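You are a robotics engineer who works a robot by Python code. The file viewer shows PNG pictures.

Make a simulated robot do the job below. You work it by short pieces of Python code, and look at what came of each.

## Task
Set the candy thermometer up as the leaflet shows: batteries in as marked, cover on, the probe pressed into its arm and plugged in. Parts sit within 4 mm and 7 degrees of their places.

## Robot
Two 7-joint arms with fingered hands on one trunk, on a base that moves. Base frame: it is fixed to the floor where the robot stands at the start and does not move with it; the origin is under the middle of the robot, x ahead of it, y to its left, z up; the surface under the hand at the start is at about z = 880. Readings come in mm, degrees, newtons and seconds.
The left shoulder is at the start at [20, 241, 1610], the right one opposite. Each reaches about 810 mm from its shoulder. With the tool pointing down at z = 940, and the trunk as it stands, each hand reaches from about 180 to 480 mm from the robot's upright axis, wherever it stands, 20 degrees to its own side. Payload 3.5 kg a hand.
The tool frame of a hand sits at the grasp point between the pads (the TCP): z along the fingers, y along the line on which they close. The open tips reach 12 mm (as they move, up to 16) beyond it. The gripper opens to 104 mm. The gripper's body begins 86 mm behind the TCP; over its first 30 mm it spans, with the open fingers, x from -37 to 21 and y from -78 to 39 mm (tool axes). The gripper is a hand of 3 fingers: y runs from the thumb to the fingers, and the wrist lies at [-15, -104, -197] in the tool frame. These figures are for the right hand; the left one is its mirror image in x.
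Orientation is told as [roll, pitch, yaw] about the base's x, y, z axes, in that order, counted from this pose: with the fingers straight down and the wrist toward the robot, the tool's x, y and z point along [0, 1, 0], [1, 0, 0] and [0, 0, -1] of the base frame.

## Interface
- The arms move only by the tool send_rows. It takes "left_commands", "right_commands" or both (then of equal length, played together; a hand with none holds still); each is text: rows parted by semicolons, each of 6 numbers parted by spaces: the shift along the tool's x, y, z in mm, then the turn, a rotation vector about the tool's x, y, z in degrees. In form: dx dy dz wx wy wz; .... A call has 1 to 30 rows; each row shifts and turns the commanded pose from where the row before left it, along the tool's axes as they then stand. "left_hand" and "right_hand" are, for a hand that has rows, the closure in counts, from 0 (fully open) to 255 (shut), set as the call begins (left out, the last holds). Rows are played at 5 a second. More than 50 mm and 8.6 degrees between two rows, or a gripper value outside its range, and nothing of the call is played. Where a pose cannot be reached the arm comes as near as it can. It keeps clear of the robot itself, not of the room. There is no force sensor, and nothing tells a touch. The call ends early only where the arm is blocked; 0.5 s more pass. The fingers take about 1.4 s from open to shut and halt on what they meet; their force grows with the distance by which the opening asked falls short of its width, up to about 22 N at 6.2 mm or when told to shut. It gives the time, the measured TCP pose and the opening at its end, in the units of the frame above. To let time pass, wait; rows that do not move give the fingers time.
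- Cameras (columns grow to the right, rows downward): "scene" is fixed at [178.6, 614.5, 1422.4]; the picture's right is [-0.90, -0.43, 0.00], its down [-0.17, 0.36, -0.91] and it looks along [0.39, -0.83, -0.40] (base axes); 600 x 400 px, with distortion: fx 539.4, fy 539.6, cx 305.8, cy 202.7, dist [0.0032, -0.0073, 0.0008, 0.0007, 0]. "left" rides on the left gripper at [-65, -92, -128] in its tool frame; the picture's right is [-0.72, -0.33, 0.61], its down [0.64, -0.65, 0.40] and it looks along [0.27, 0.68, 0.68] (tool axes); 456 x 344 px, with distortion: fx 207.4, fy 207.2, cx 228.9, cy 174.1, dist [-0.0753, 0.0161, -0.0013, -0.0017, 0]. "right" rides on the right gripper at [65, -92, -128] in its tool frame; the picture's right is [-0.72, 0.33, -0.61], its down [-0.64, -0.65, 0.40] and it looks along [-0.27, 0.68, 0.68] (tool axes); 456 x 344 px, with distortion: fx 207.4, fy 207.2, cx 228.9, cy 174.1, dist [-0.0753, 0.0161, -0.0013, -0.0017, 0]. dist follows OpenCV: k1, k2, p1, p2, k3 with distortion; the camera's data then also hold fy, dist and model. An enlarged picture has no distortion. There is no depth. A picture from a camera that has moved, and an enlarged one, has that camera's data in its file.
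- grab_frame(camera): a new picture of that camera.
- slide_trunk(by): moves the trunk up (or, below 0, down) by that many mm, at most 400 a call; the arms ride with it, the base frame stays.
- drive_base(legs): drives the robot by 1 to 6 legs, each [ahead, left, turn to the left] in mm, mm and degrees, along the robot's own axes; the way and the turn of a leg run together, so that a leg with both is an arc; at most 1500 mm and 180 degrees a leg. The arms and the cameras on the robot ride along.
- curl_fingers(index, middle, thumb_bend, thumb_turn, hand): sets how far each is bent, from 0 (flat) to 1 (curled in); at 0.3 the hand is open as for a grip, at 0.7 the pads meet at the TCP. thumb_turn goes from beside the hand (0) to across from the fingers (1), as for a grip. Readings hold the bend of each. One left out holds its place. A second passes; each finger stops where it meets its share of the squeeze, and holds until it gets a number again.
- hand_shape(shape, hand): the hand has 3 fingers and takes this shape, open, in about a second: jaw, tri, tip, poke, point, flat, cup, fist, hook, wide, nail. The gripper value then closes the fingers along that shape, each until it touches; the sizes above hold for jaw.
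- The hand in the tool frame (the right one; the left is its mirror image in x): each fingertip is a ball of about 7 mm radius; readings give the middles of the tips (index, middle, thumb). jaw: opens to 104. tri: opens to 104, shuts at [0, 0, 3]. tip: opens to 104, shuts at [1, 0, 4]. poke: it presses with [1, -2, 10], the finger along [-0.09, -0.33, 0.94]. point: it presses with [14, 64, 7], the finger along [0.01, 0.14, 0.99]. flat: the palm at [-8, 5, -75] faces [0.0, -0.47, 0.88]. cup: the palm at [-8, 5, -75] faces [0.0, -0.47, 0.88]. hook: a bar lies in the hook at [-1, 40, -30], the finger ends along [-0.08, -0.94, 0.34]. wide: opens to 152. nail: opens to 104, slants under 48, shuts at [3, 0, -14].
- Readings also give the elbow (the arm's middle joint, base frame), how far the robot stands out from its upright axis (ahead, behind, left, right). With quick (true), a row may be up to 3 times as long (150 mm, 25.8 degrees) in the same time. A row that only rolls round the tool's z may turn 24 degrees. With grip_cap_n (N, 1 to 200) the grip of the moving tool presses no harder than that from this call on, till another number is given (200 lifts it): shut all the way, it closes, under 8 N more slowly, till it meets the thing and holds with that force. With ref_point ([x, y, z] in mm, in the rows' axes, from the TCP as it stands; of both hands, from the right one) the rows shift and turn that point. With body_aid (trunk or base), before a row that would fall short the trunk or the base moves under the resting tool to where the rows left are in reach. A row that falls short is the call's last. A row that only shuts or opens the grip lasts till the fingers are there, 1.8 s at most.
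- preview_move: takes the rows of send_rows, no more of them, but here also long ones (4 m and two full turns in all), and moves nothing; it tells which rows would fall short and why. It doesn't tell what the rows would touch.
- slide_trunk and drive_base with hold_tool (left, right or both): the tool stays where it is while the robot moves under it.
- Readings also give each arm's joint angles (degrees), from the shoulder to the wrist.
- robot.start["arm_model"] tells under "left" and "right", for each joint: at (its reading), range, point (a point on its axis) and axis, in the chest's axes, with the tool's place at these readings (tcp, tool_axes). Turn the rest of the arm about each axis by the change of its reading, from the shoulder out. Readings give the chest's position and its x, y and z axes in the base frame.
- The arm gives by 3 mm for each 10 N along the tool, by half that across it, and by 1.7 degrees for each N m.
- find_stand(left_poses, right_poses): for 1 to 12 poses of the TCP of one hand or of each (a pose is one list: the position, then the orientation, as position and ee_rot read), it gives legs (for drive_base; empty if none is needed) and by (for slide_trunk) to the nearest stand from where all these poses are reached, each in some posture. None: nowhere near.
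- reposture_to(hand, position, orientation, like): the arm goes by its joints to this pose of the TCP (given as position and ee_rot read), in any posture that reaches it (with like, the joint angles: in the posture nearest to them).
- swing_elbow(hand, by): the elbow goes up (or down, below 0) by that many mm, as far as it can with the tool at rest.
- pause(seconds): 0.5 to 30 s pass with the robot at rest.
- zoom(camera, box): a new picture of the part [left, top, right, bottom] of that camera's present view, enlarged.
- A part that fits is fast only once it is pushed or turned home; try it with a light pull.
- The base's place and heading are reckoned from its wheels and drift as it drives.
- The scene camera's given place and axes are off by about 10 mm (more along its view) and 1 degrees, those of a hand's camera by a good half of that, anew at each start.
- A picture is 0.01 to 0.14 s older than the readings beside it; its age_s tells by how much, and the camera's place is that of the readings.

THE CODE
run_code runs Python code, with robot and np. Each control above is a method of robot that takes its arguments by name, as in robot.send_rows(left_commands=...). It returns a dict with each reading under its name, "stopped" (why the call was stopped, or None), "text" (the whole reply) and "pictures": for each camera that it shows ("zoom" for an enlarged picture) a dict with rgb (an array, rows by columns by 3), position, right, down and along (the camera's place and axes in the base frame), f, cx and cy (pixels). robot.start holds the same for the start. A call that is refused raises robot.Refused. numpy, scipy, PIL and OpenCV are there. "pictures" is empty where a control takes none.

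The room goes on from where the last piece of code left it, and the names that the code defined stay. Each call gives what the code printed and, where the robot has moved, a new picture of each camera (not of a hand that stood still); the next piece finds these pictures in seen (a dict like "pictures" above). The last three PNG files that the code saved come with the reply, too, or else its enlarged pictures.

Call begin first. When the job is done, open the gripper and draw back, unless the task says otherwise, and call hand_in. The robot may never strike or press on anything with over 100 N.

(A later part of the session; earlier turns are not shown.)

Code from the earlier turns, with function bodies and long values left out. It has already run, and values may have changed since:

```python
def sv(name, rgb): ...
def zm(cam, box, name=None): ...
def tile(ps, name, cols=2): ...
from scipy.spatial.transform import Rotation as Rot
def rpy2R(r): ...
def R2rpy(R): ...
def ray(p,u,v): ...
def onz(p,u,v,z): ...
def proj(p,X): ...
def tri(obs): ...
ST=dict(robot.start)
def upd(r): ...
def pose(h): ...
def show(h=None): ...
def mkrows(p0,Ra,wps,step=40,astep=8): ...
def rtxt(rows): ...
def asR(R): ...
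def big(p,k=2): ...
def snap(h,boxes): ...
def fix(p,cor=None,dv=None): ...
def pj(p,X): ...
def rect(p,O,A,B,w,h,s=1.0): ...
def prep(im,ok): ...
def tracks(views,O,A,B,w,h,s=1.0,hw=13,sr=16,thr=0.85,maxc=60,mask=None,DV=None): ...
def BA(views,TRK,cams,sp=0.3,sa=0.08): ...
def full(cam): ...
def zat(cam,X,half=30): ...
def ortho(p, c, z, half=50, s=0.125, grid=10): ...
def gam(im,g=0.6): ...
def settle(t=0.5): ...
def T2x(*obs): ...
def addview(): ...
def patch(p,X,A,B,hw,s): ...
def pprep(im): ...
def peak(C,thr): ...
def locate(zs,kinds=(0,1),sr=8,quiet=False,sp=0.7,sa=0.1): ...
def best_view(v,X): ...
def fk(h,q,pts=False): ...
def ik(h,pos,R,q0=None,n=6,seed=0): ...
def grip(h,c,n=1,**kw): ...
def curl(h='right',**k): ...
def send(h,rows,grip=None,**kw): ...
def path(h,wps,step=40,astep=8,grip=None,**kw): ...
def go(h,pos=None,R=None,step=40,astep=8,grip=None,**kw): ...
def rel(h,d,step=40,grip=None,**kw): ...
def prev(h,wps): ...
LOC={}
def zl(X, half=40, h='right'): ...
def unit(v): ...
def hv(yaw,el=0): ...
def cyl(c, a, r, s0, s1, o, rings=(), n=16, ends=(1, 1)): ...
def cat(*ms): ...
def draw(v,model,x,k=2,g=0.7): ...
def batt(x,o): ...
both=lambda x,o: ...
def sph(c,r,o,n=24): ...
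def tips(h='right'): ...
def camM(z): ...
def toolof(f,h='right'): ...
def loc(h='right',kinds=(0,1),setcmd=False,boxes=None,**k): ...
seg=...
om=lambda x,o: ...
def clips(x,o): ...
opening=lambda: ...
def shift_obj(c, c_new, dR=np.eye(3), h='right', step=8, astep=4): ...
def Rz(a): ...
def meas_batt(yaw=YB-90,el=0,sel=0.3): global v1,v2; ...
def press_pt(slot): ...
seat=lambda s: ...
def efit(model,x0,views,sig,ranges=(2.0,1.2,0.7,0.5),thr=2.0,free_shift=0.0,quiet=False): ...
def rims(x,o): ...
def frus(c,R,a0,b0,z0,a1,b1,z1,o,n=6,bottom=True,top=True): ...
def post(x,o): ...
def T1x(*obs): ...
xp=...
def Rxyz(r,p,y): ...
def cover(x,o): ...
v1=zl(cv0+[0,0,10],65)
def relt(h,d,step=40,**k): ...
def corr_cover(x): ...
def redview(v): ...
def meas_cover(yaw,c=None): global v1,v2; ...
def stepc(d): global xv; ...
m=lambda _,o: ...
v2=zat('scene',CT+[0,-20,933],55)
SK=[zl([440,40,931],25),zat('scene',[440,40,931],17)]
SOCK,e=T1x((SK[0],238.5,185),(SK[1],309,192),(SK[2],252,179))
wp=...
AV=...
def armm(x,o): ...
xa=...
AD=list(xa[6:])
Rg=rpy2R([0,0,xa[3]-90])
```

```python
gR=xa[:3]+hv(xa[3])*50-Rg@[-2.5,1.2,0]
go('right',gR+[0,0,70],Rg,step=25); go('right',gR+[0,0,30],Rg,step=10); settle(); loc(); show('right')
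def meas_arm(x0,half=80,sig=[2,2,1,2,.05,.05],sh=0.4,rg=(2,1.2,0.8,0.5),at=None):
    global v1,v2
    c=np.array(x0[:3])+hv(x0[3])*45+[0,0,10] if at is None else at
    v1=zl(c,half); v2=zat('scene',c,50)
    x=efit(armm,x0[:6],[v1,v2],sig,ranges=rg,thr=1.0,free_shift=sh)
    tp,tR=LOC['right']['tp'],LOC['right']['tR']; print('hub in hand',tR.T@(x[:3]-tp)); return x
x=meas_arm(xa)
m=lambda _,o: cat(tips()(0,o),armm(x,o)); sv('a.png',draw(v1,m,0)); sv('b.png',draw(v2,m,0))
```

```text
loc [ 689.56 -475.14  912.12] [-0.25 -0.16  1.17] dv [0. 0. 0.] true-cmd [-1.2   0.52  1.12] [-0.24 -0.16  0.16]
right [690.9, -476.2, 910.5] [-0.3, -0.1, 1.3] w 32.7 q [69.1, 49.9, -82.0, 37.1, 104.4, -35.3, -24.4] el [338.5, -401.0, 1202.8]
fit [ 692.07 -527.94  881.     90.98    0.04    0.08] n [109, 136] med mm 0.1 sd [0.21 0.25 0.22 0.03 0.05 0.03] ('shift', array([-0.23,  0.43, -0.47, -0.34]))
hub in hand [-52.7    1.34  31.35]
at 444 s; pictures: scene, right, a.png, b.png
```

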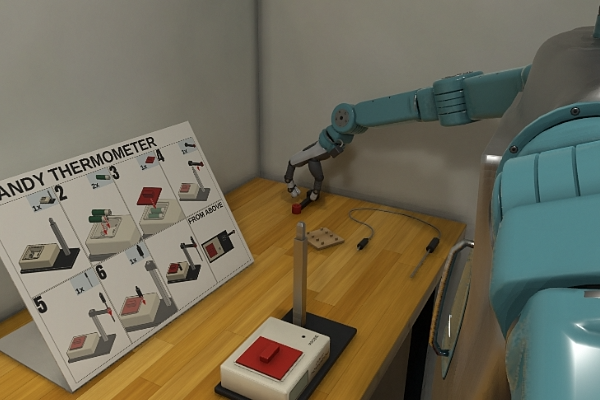

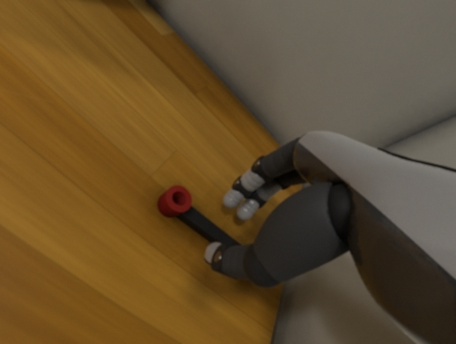

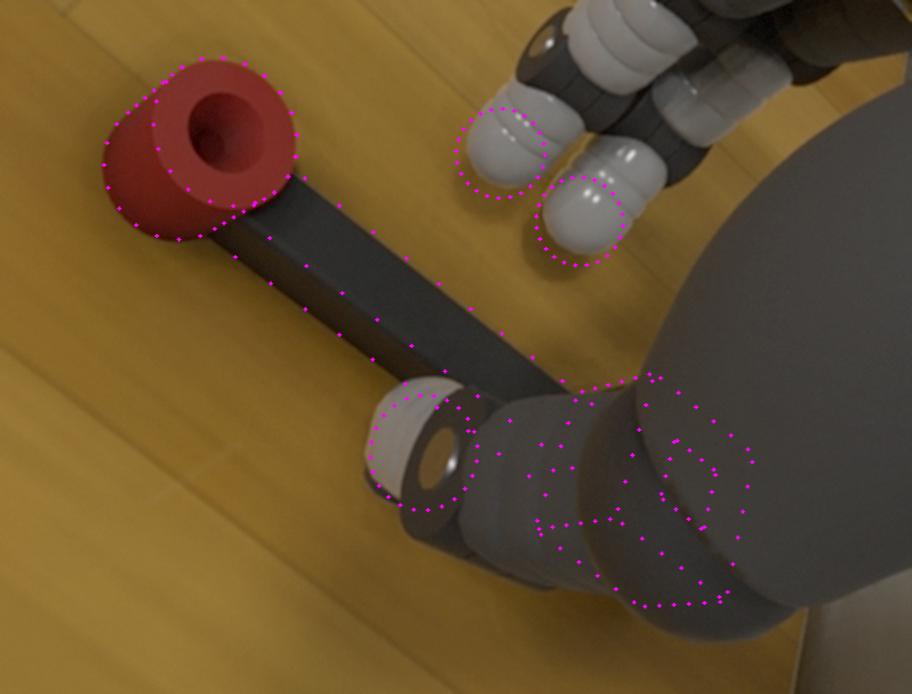

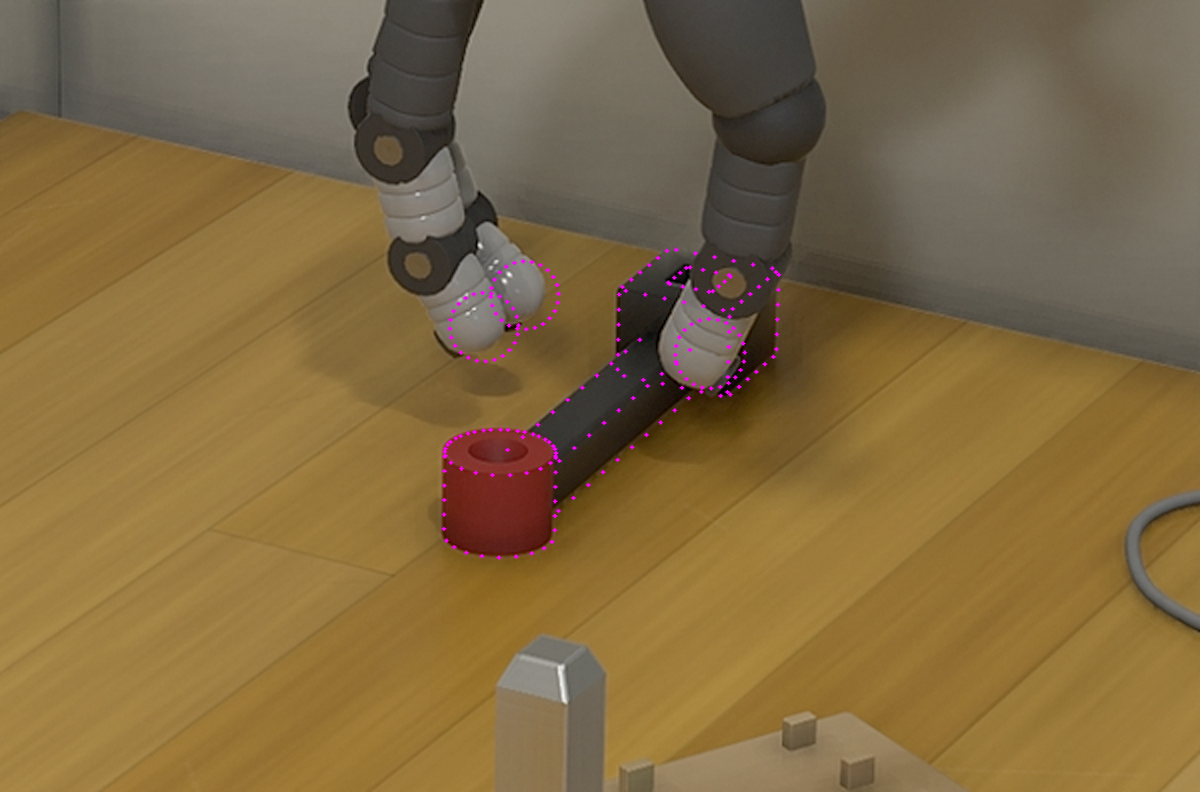

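```python
relt('right',[0,0,14],step=6); relt('right',[0,0,5],step=2); settle(); loc()
grip('right',255,grip_cap_n=10); settle(); print(ST['right_gripper_width'],ST['right_fingertips'])
rel('right',[0,0,12],step=4); rel('right',[-10,15,30],step=10); settle(); loc(); print(ST['right_gripper_width'],ST['right_fingertips'])
tp,tR=LOC['right']['tp'],LOC['right']['tR']
x=meas_arm(np.r_[tp+tR@[-52.6,1.3,12.3],91,0,0],sig=[3,3,3,3,3,3],rg=(3,2,1.2,0.8,0.5))
sv('a.png',draw(v1,armm,x)); sv('b.png',draw(v2,armm,x))
prev('right',[([600,-330,970],[0,0,-25]),([560,-225,950],[0,0,-59]),([560,-225,894],[0,0,-59])])
```

```text
loc [ 691.17 -474.85  894.  ] [-0.27 -0.19  1.2 ] dv [0. 0. 0.] true-cmd [0.41 0.81 1.99] [-0.27 -0.19  0.19]
255 4.8 [[6.4, 6.3, 5.4], [-10.8, 8.1, 3.9], [-1.0, -15.9, 2.3]] [0.68, 0.69, 0.65, 1.0]
5.0 [[6.1, 5.4, 4.5], [-10.8, 8.1, 3.9], [0.0, -15.5, 3.3]]
loc [ 681.23 -459.25  934.95] [-0.26 -0.1   1.25] dv [0. 0. 0.] true-cmd [0.47 1.41 0.94] [-0.26 -0.1   0.24]
3.9 [[5.4, 7.2, 5.4], [-10.8, 8.1, 3.9], [0.0, -15.5, 3.3]]
fit [ 682.69 -514.19  922.03   90.44    0.83    0.11] n [67, 104] med mm 0.19 sd [0.23 0.28 0.25 0.05 0.17 0.05] ('shift', array([ 0.  , -0.28,  0.45,  0.11]))
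hub in hand [-54.9    0.23  13.16]
7 every row is in reach
at 453 s; pictures: scene, right, a.png, b.png
```

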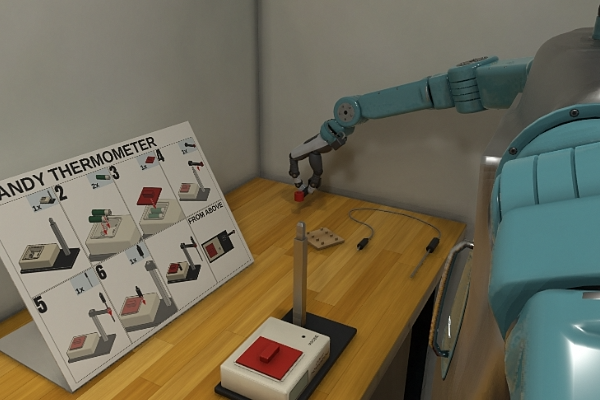

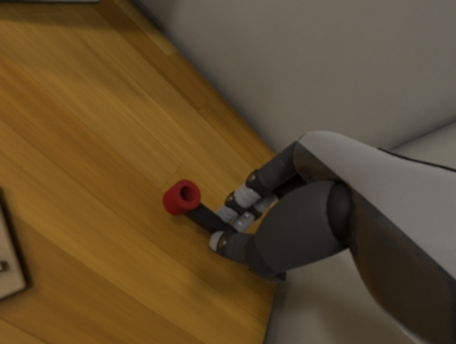

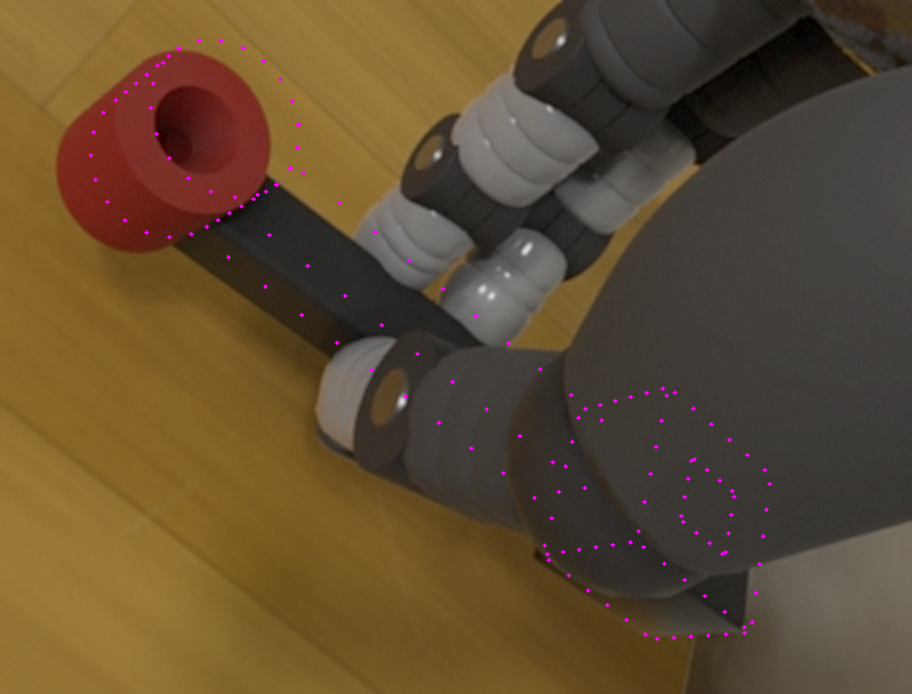

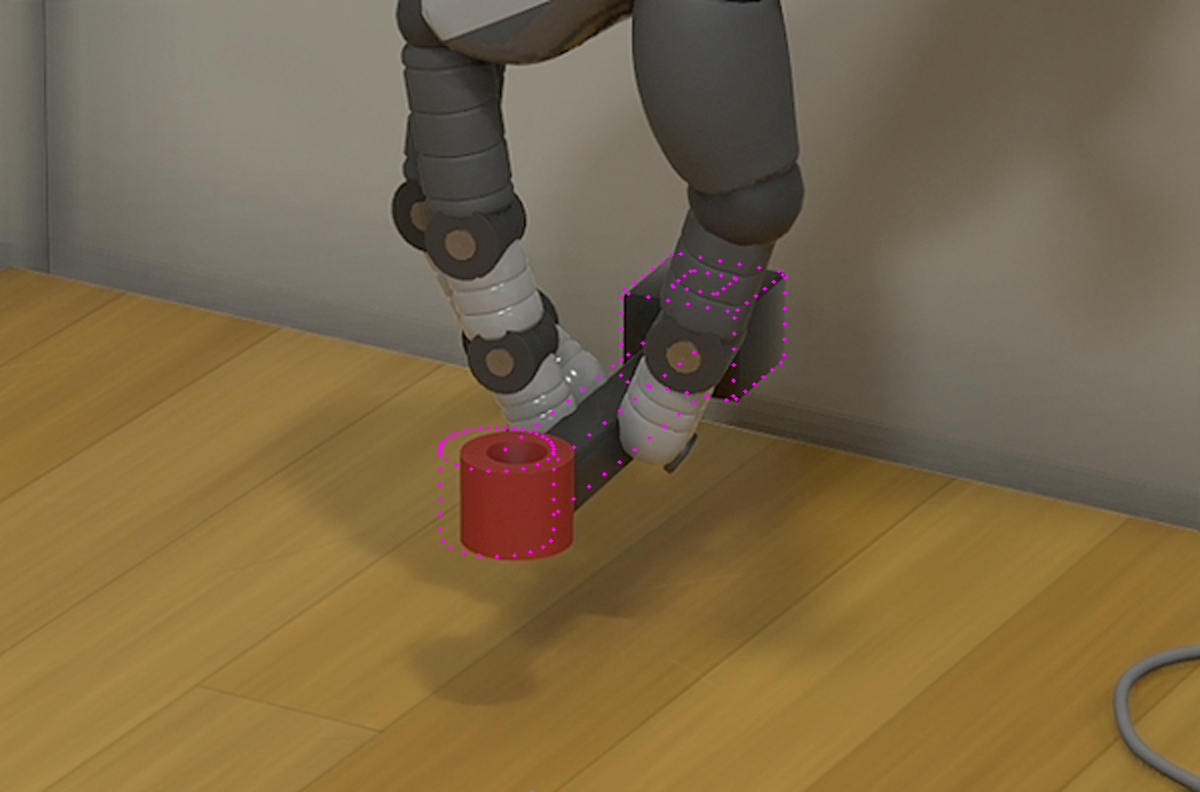

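```python
path('right',[([660,-420,965],[0,0,-5]),([600,-330,970],[0,0,-25]),([560,-225,950],[0,0,-59]),([560,-225,910],[0,0,-59])],step=20,astep=5); settle(); loc(setcmd=True); show('right')
go('right',[560,-225,898],[0,0,-59],step=5); go('right',[560,-225,894],None,step=2); settle(); loc()
grip('right',170); rel('right',[0,0,40],step=10); settle(); loc()
x0=np.r_[np.array([560,-225,881.8])+rpy2R([0,0,-59])@[-54,-1,0],33,0,0]
x=meas_arm(x0,sig=[3,3,1,4,.05,.05],rg=(4,3,2,1.2,0.8,0.5),sh=0.2)
sv('a.png',draw(v1,armm,x)); sv('b.png',draw(v2,armm,x))
```

```text
loc [ 561.04 -222.9   910.95] [ -0.02  -0.27 -58.9 ] dv [ 0.73  0.56 -0.09] true-cmd [1.04 2.1  0.95] [-0.24 -0.12  0.1 ]
right [561.5, -225.8, 910.7] [-0.1, -0.2, -58.8] w 3.9 q [72.6, 42.8, -97.2, 104.6, 38.7, -96.2, 127.8] el [364.0, -372.9, 1195.3]
loc [ 559.69 -225.28  894.02] [  0.01   0.12 -59.07] dv [ 1.42 -0.11  0.03] true-cmd [-0.31 -0.28  0.02] [ 0.11  0.06 -0.07]
170 34.8 [[6.0, 25.8, 5.1], [-11.2, 24.1, 3.8], [-0.6, -24.8, 2.9]] [0.56, 0.57, 0.57, 1.0]
loc [ 558.93 -225.25  932.6 ] [  0.03   0.02 -59.03] dv [ 0.82  0.11 -0.21] true-cmd [-1.07 -0.25 -1.4 ] [ 0.03 -0.02 -0.03]
fit [ 515.73 -251.8   880.83   32.67    0.01    0.05] n [125, 135] med mm 0.14 sd [0.15 0.11 0.14 0.04 0.05 0.03] ('shift', array([-0.2 ,  0.38, -0.21, -0.15]))
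hub in hand [-50.73   0.55  51.75]
at 464 s; pictures: scene, right, a.png, b.png
```

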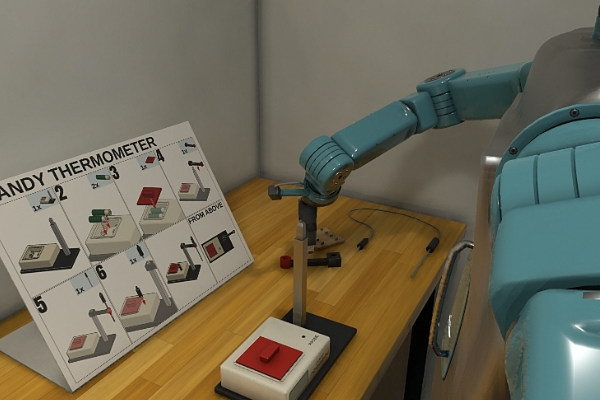

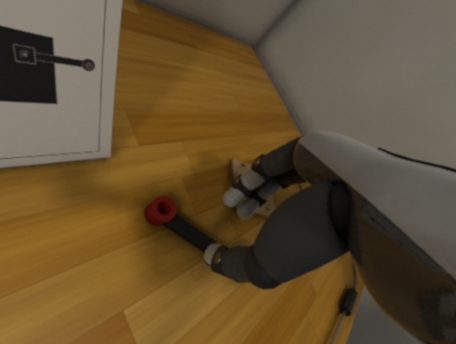

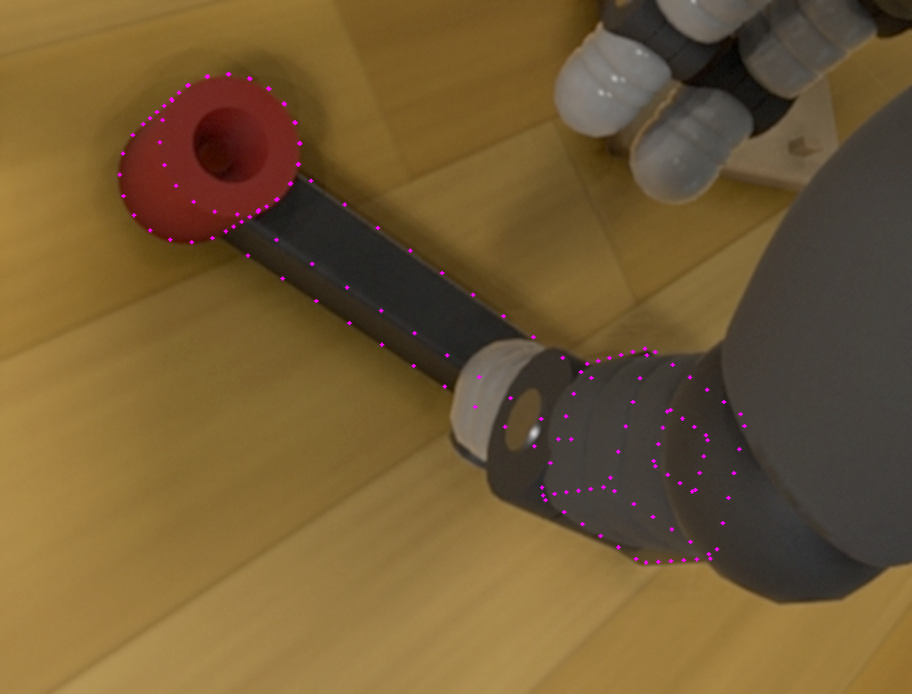

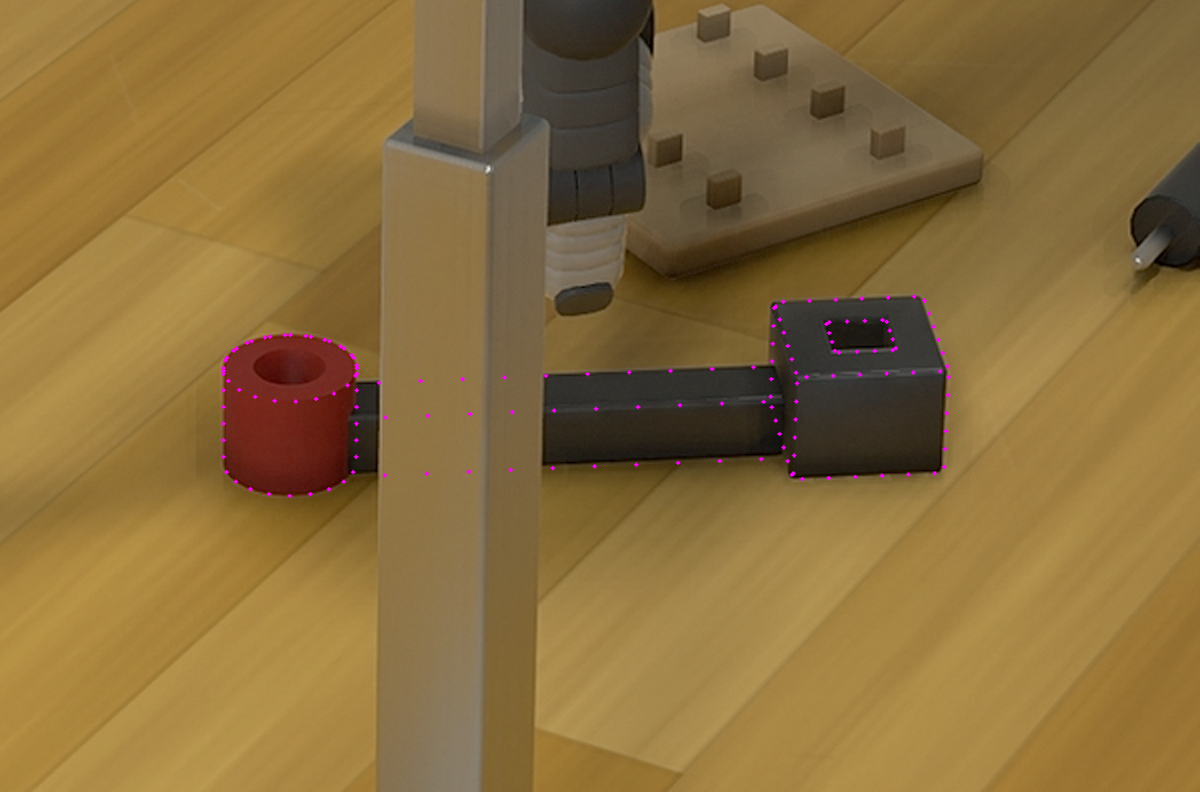

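```python
xa2=x.copy(); Rh=rpy2R([0,0,x[3]+90]); gH=np.r_[x[:2],881.0]-Rh@[-2.0,1.2,0]
grip('right',140)
wp=[([560,-240,990],[0,0,-40]),([540,-250,1000],[0,0,40]),(gH+[0,0,80],Rh),(gH+[0,0,40],Rh)]
if prev('right',wp):
    path('right',wp,step=25,astep=7); settle(); loc(); show('right')
    x=meas_arm(xa2,sh=0.2,at=xa2[:3]+[15,10,15])
    m=lambda _,o: cat(tips()(0,o),armm(x,o)); sv('a.png',draw(v1,m,0)); sv('b.png',draw(v2,m,0))
```

```text
140 46.0 [[5.5, 30.6, 3.8], [-11.3, 30.9, 4.0], [-0.1, -31.2, 3.3]] [0.52, 0.52, 0.54, 1.0]
15 every row is in reach
loc [ 515.13 -254.35  920.73] [  0.22   0.02 122.71] dv [0. 0. 0.] true-cmd [ 0.44 -0.47 -0.27] [-0.14  0.17  0.04]
right [513.5, -255.5, 921.0] [0.2, -0.1, 122.6] w 46.1 q [76.4, 52.5, -95.7, 74.2, 122.0, -78.2, -110.4] el [334.6, -409.9, 1223.6]
fit [ 514.96 -249.69  881.41   32.76   -0.02    0.11] n [113, 129] med mm 0.15 sd [0.14 0.13 0.15 0.03 0.05 0.03] ('shift', array([-0.25, -0.03,  0.09, -0.8 ]))
hub in hand [-2.53  4.04 39.31]
at 472 s; pictures: scene, right, a.png, b.png
```

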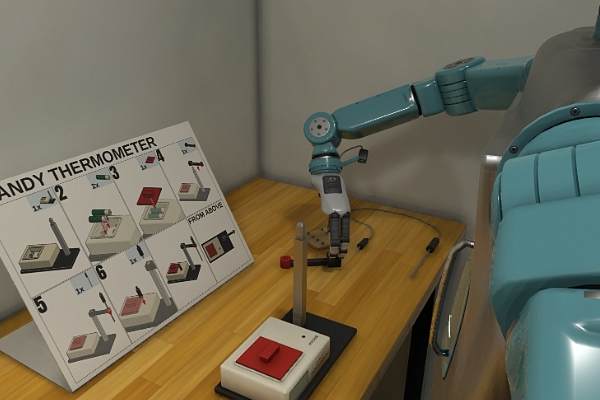

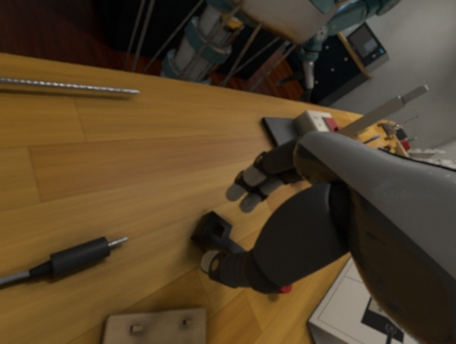

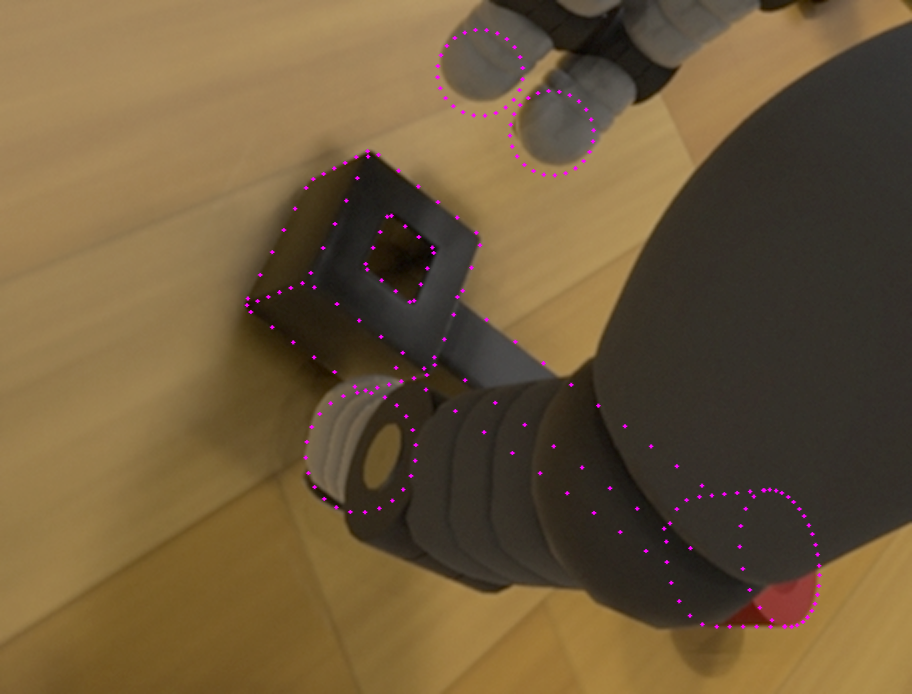

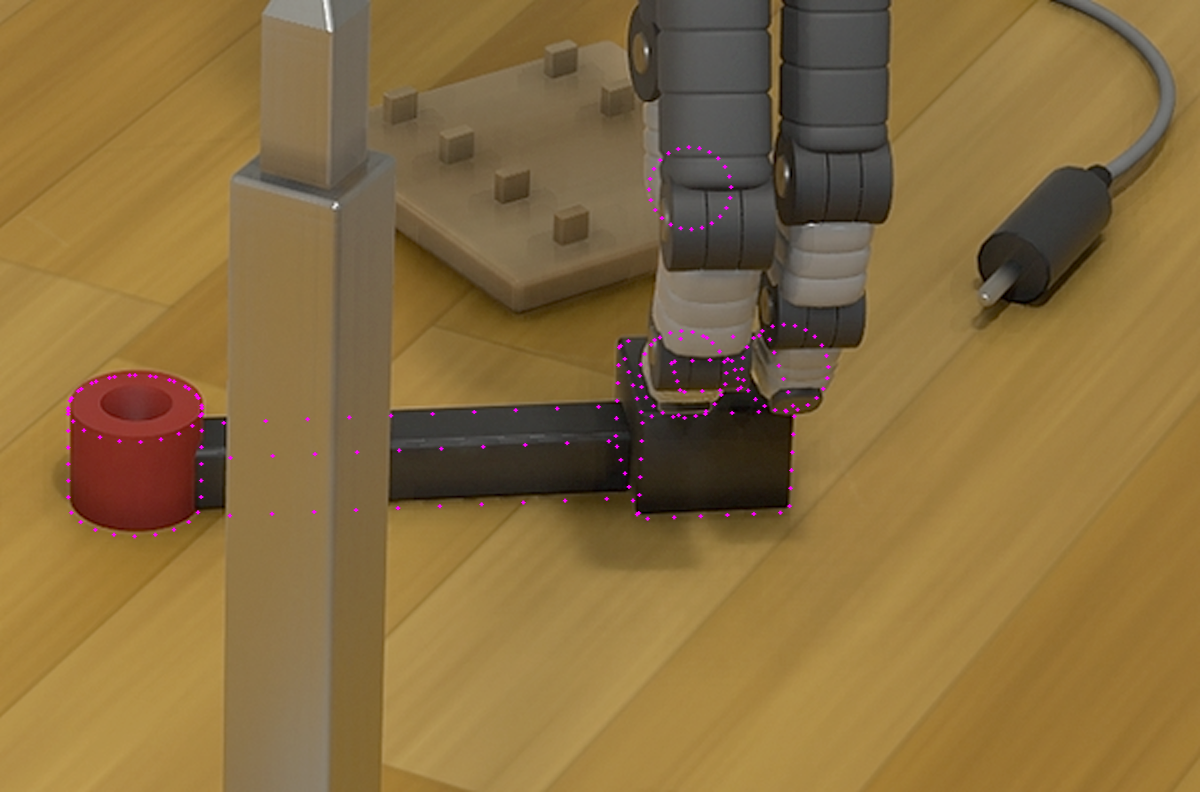

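```python
relt('right',[-0.3,2.4,4],step=6); relt('right',[0,0,20],step=5); settle(); loc()
grip('right',255,grip_cap_n=16); settle(); print(ST['right_gripper_width'],ST['right_fingertips'])
rel('right',[0,0,12],step=4); rel('right',[0,0,35],step=10); settle(); loc(); print(ST['right_gripper_width'],ST['right_fingertips'])
tp,tR=LOC['right']['tp'],LOC['right']['tR']
x=meas_arm(np.r_[tp+tR@[-2.3,1.0,15.3],32.7,0,0],sig=[3,3,3,3,3,3],rg=(3,2,1.2,0.8,0.5),at=tp+[25,15,0])
sv('a.png',draw(v1,armm,x)); sv('b.png',draw(v2,armm,x))
```

```text
loc [ 514.74 -253.85  896.59] [  0.13   0.07 122.61] dv [-0.5  -0.28  0.22] true-cmd [ 1.09 -2.14 -0.41] [-0.13  0.07 -0.05]
255 24.0 [[6.3, 17.9, 3.6], [-11.0, 18.3, 2.7], [-0.1, -18.2, 2.2]] [0.63, 0.62, 0.61, 1.0]
23.0 [[5.8, 17.0, 3.7], [-11.0, 18.3, 2.7], [-0.1, -17.7, 3.6]]
loc [ 515.76 -254.2   943.86] [  0.25   0.05 122.63] dv [ 0.8  -0.23 -0.39] true-cmd [ 2.11 -2.49 -0.14] [-0.18  0.18 -0.04]
22.9 [[5.8, 17.0, 3.7], [-10.9, 17.7, 3.9], [-0.1, -17.7, 3.6]]
fit [ 517.37 -254.22  929.66   32.24   -1.87    1.42] n [115, 108] med mm 0.19 sd [0.25 0.22 0.27 0.05 0.17 0.04] ('shift', array([ 0.88, -0.48, -0.29,  2.35]))
hub in hand [-1.4  -0.88 14.2 ]
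at 480 s; pictures: scene, right, a.png, b.png
```

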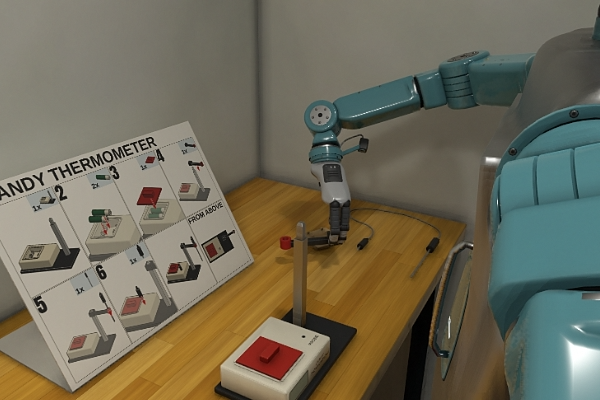

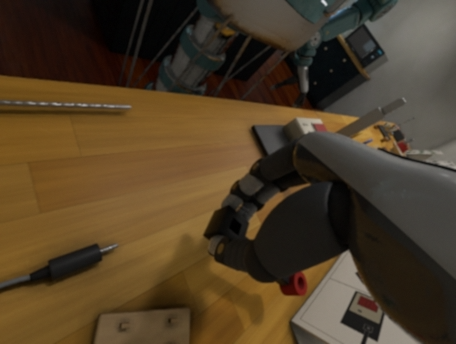

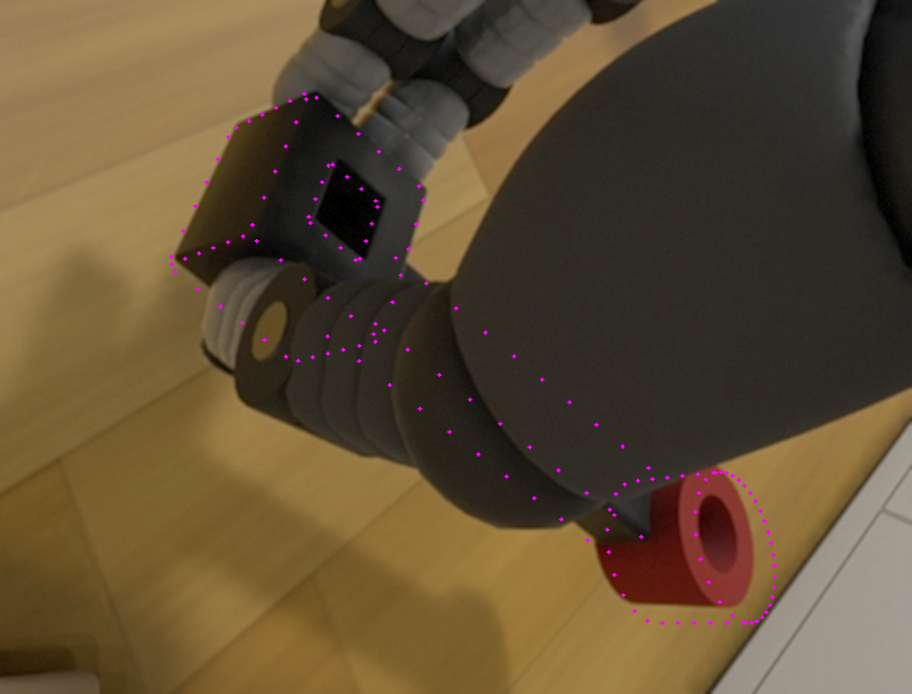

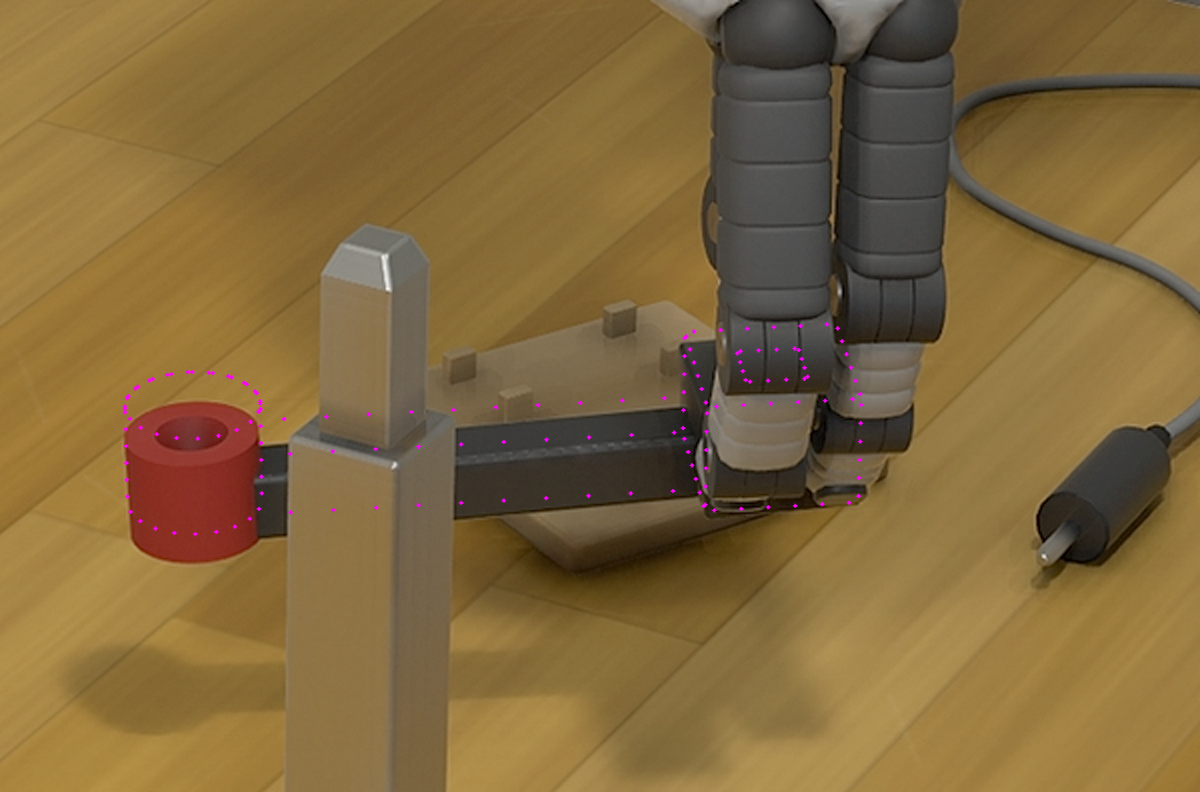

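```python
for i in range(2):
    settle(2.0); loc(); tp,tR=LOC['right']['tp'],LOC['right']['tR']
    x=meas_arm(np.r_[tp+tR@[-2.3,1.0,15.5],33.5,0,3.0],sig=[3,3,3,3,3,3],rg=(2,1.2,0.8,0.5),at=tp+[25,15,0],sh=0.2)
sv('a.png',draw(v1,armm,x)); sv('b.png',draw(v2,armm,x))
```

```text
loc [ 515.76 -254.3   943.84] [  0.25   0.06 122.61] dv [ 0.86 -0.22 -0.41] true-cmd [ 2.11 -2.6  -0.16] [-0.18  0.17 -0.05]
fit [ 516.43 -252.55  928.93   33.92   -0.21    3.51] n [125, 133] med mm 0.13 sd [0.14 0.14 0.15 0.03 0.13 0.03] ('shift', array([-0.05,  0.25,  0.27, -0.53]))
hub in hand [-1.57  1.13 14.91]
loc [ 515.76 -254.29  943.85] [  0.25   0.06 122.61] dv [ 0.86 -0.21 -0.4 ] true-cmd [ 2.11 -2.58 -0.15] [-0.18  0.18 -0.05]
fit [ 516.42 -252.4   928.99   33.89   -0.08    3.56] n [125, 132] med mm 0.13 sd [0.14 0.14 0.15 0.03 0.14 0.03] ('shift', array([-0.06,  0.29,  0.34, -0.57]))
hub in hand [-1.63  1.25 14.85]
at 485 s; pictures: scene, a.png, b.png
```

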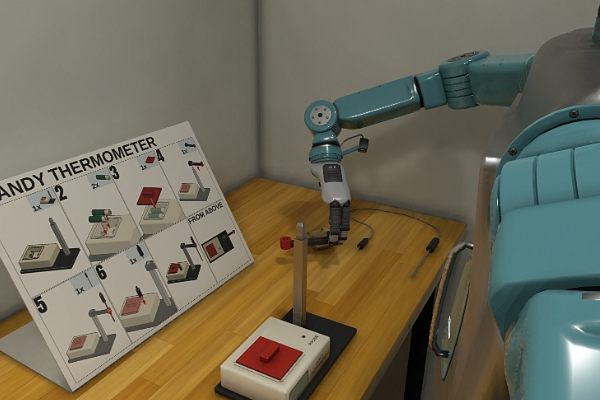

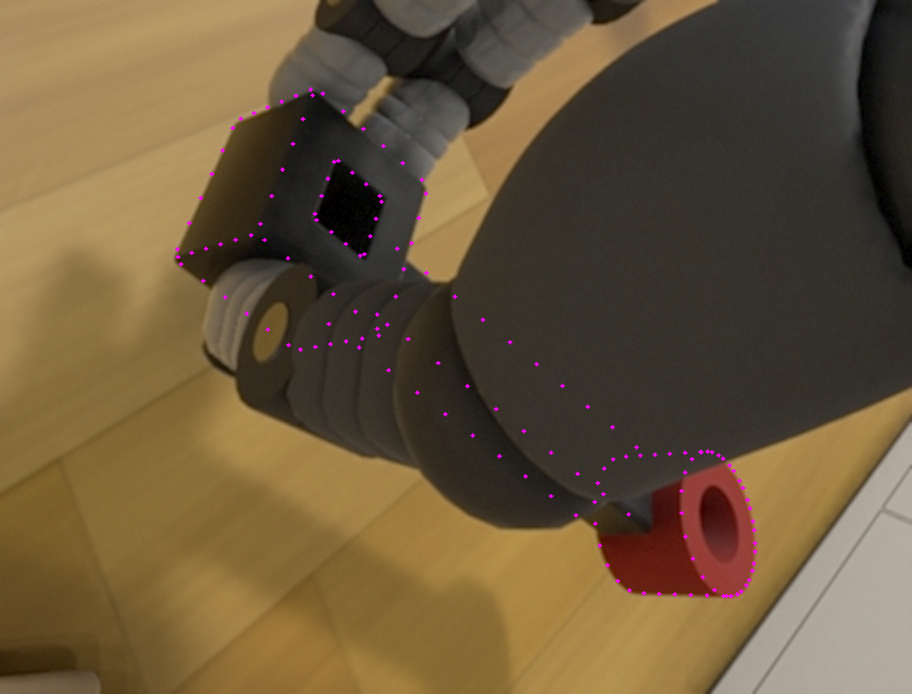

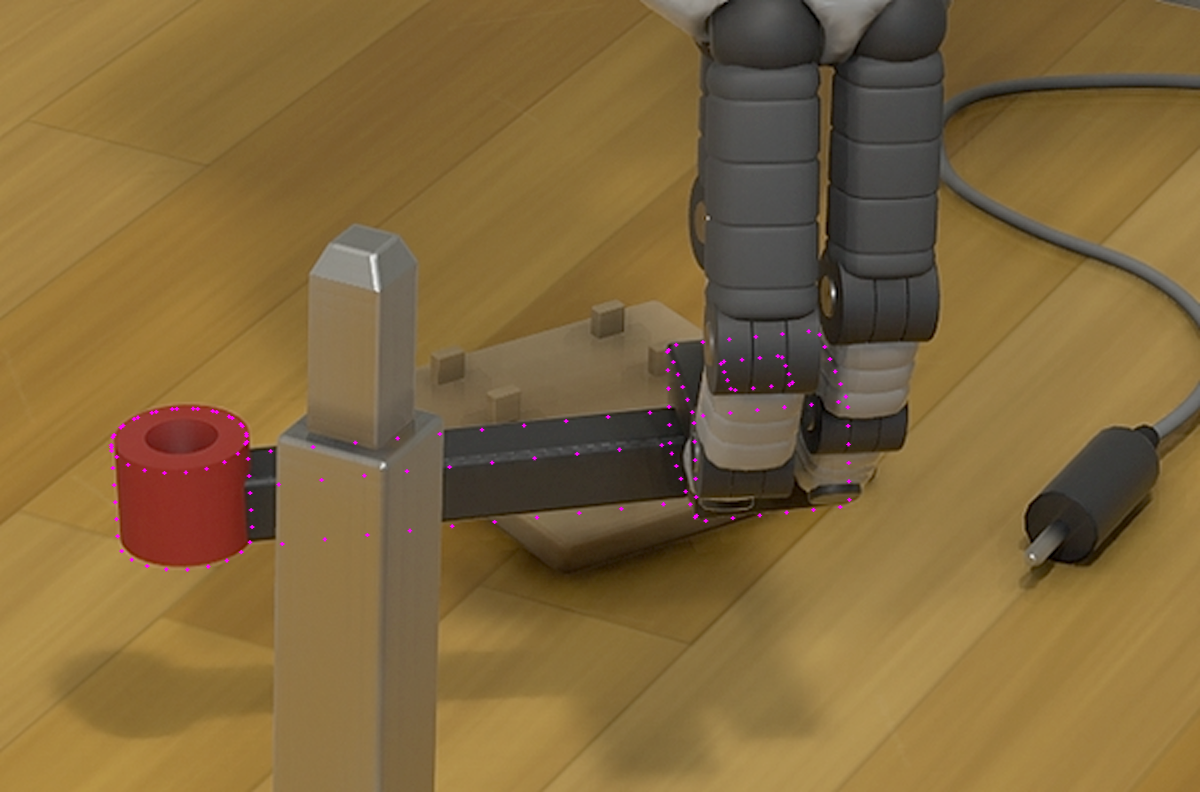

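```python
def Rarm(x): return Rz(x[3])@Rxyz(x[4],x[5],0)
def inhand(c,R): tp,tR=LOC['right']['tp'],LOC['right']['tR']; return tR.T@(c-tp),tR.T@R
def tool_for(c,R,ih): tR=R@ih[1].T; return np.array(c)-tR@ih[0],tR
def arm_from_tool():
    tp,tR=LOC['right']['tp'],LOC['right']['tR']; R=tR@IH[1]; e=Rot.from_matrix(R).as_euler('xyz',degrees=True); return np.r_[tp+tR@IH[0],e[2],e[0],e[1]]
IH=inhand(x[:3],Rarm(x)); PC=np.array([xp[0],xp[1],0]); RT=Rz(-92.18)
wp=[([520,-255,1020],[0,0,110]),([530,-220,1080],[0,0,30]),([510,-130,1130],[0,0,5]),tool_for(PC+[0,0,1115],RT,IH),tool_for(PC+[0,0,1092],RT,IH)]
print(R2rpy(wp[-1][1]))
if prev('right',wp):
    path('right',wp,step=20,astep=5); settle(); loc(); show('right')
    def meas_hub():
        global v1,v2,v3
        x0=arm_from_tool(); v1=zl(x0[:3]+[0,-25,5],85); v3=zl(x0[:3]+[0,0,0],40); v2=zat('scene',x0[:3]+[0,-25,0],45)
        x=efit(armm,x0,[v1,v3,v2],[2,2,2,2,2,2],ranges=(1.5,1.0,0.7,0.5),thr=1.0,free_shift=0.1); print('   err',x[:3]-PC,'ang',x[3]+92.18,x[4],x[5],'inhand',inhand(x[:3],Rarm(x))[0]); return x
    x=meas_hub(); m=lambda _,o: cat(armm(x,o),post(xp,o)); sv('a.png',draw(v1,m,0)); sv('b.png',draw(v2,m,0))
```

```text
[-3.31 -0.1  -3.46]
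13 every row is in reach
loc [ 477.78  -28.23 1108.07] [-3.06  0.29 -3.31] dv [-0.15  1.97 -0.43] true-cmd [-1.32 -2.23  1.34] [0.28 0.37 0.15]
right [478.0, -28.9, 1107.7] [-3.2, 0.3, -3.3] w 21.7 q [104.0, 27.4, -94.7, 132.6, 62.4, -98.1, 106.3] el [417.3, -302.5, 1332.5]
fit [ 478.33  -31.44 1092.78  -92.32   -1.69   -0.14] n [121, 61, 136] med mm 0.11 sd [0.08 0.1  0.09 0.03 0.11 0.03] 
   err [  -1.9    -2.88 1092.78] ang -0.14348340747636712 -1.6939587537299792 -0.13754564604283548 inhand [-2.36  0.81 15.43]
at 494 s; pictures: scene, right, a.png, b.png
```

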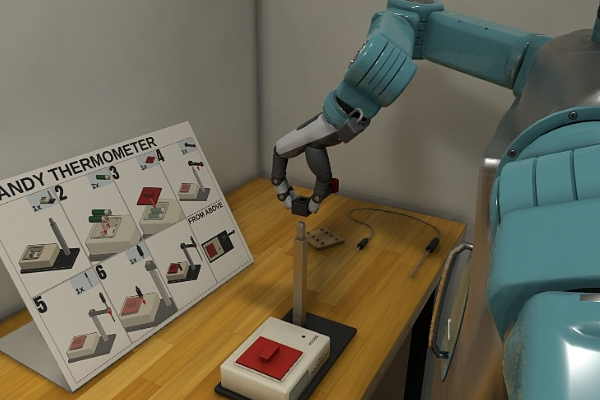

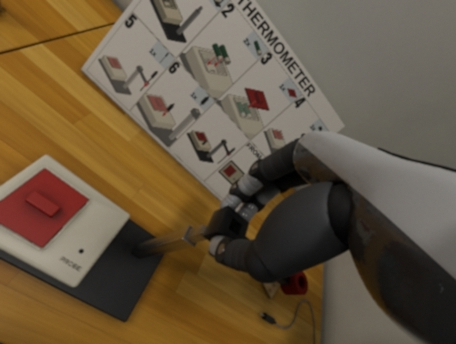

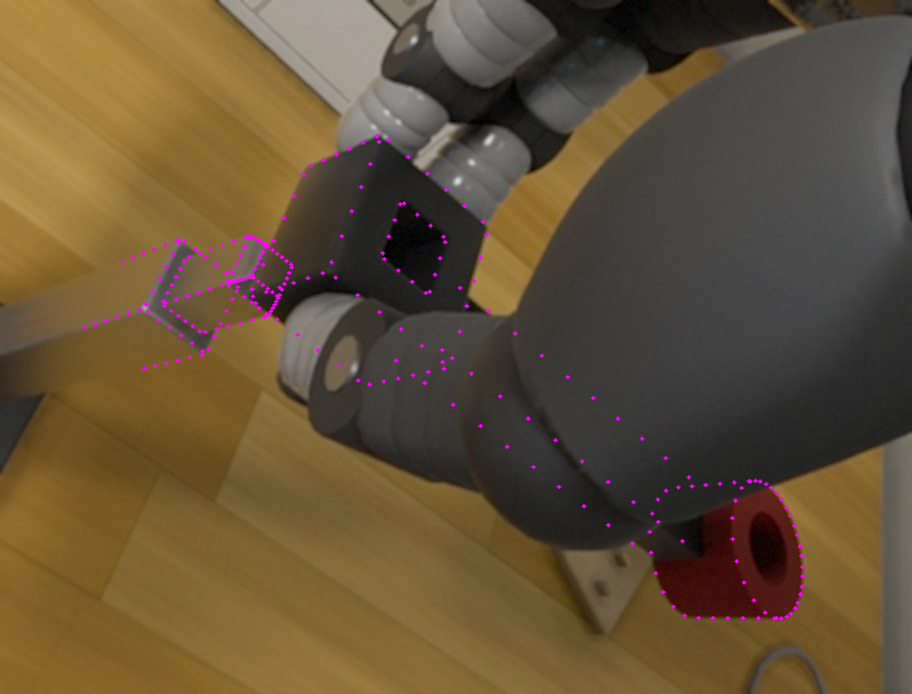

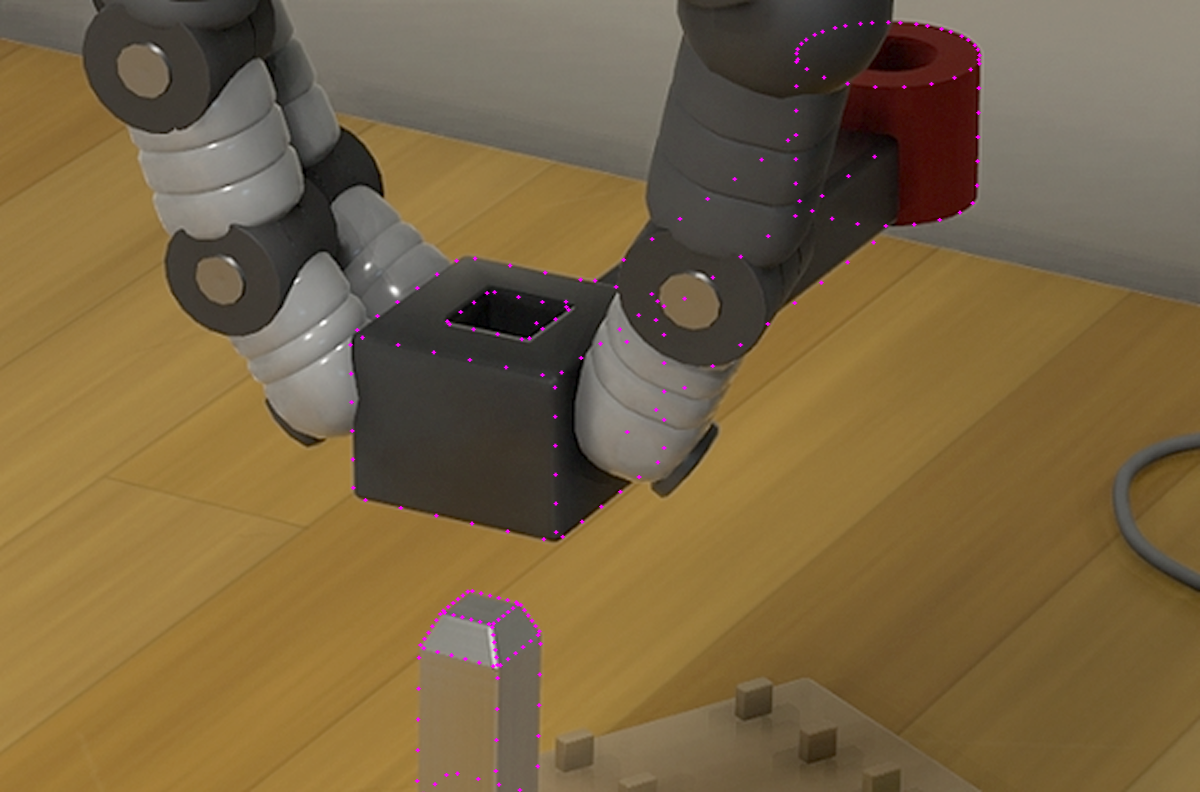

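```python
IH=inhand(x[:3],Rarm(x))
shift_obj(x[:3],PC+[0,0,1084],RT@Rarm(x).T,step=4); settle(); loc(); x=meas_hub()
shift_obj(x[:3],PC+[0,0,1078.5],np.eye(3),step=2); settle(); loc(); x=meas_hub()
xq=efit(post,xp,[v3,v2],[1,1,.01,.01,.01,.01,.01,.01,.01],ranges=(0.8,0.5),thr=1.0)
m=lambda _,o: cat(armm(x,o),post(xp,o)); sv('a.png',draw(v3,m,0)); sv('b.png',draw(v2,m,0))
```

```text
loc [ 480.22  -25.08 1099.91] [-2.75 -1.63 -3.31] dv [ 1.4  -0.72 -0.54] true-cmd [-0.32 -1.95  1.98] [0.4  0.13 0.02]
fit [ 481.4   -28.35 1084.2   -92.52    1.58    0.13] n [124, 57, 129] med mm 0.09 sd [0.08 0.09 0.09 0.03 0.11 0.03] 
   err [   1.17    0.21 1084.2 ] ang -0.3386898957143387 1.57744382340163 0.12822528800632427 inhand [-2.44  0.91 15.88]
loc [ 479.6   -25.6  1093.73] [-2.76 -1.64 -3.3 ] dv [-0.54  0.17  0.06] true-cmd [ 0.23 -2.26  1.5 ] [0.39 0.13 0.02]
fit [ 480.75  -28.7  1078.06  -92.47    1.23    0.76] n [121, 60, 130] med mm 0.09 sd [0.08 0.09 0.09 0.03 0.11 0.03] 
   err [   0.52   -0.14 1078.06] ang -0.28855542945429136 1.2253865972293891 0.7599662777882953 inhand [-2.26  0.88 15.83]
fit [ 480.11  -28.56   -2.2  1051.5  1073.47 1077.52   15.38   10.01    6.38] n [104, 90] med mm 0.16 sd [0.03 0.03 0.01 0.01 0.01 0.01 0.01 0.01 0.01]
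at 498 s; pictures: scene, right, a.png, b.png
```

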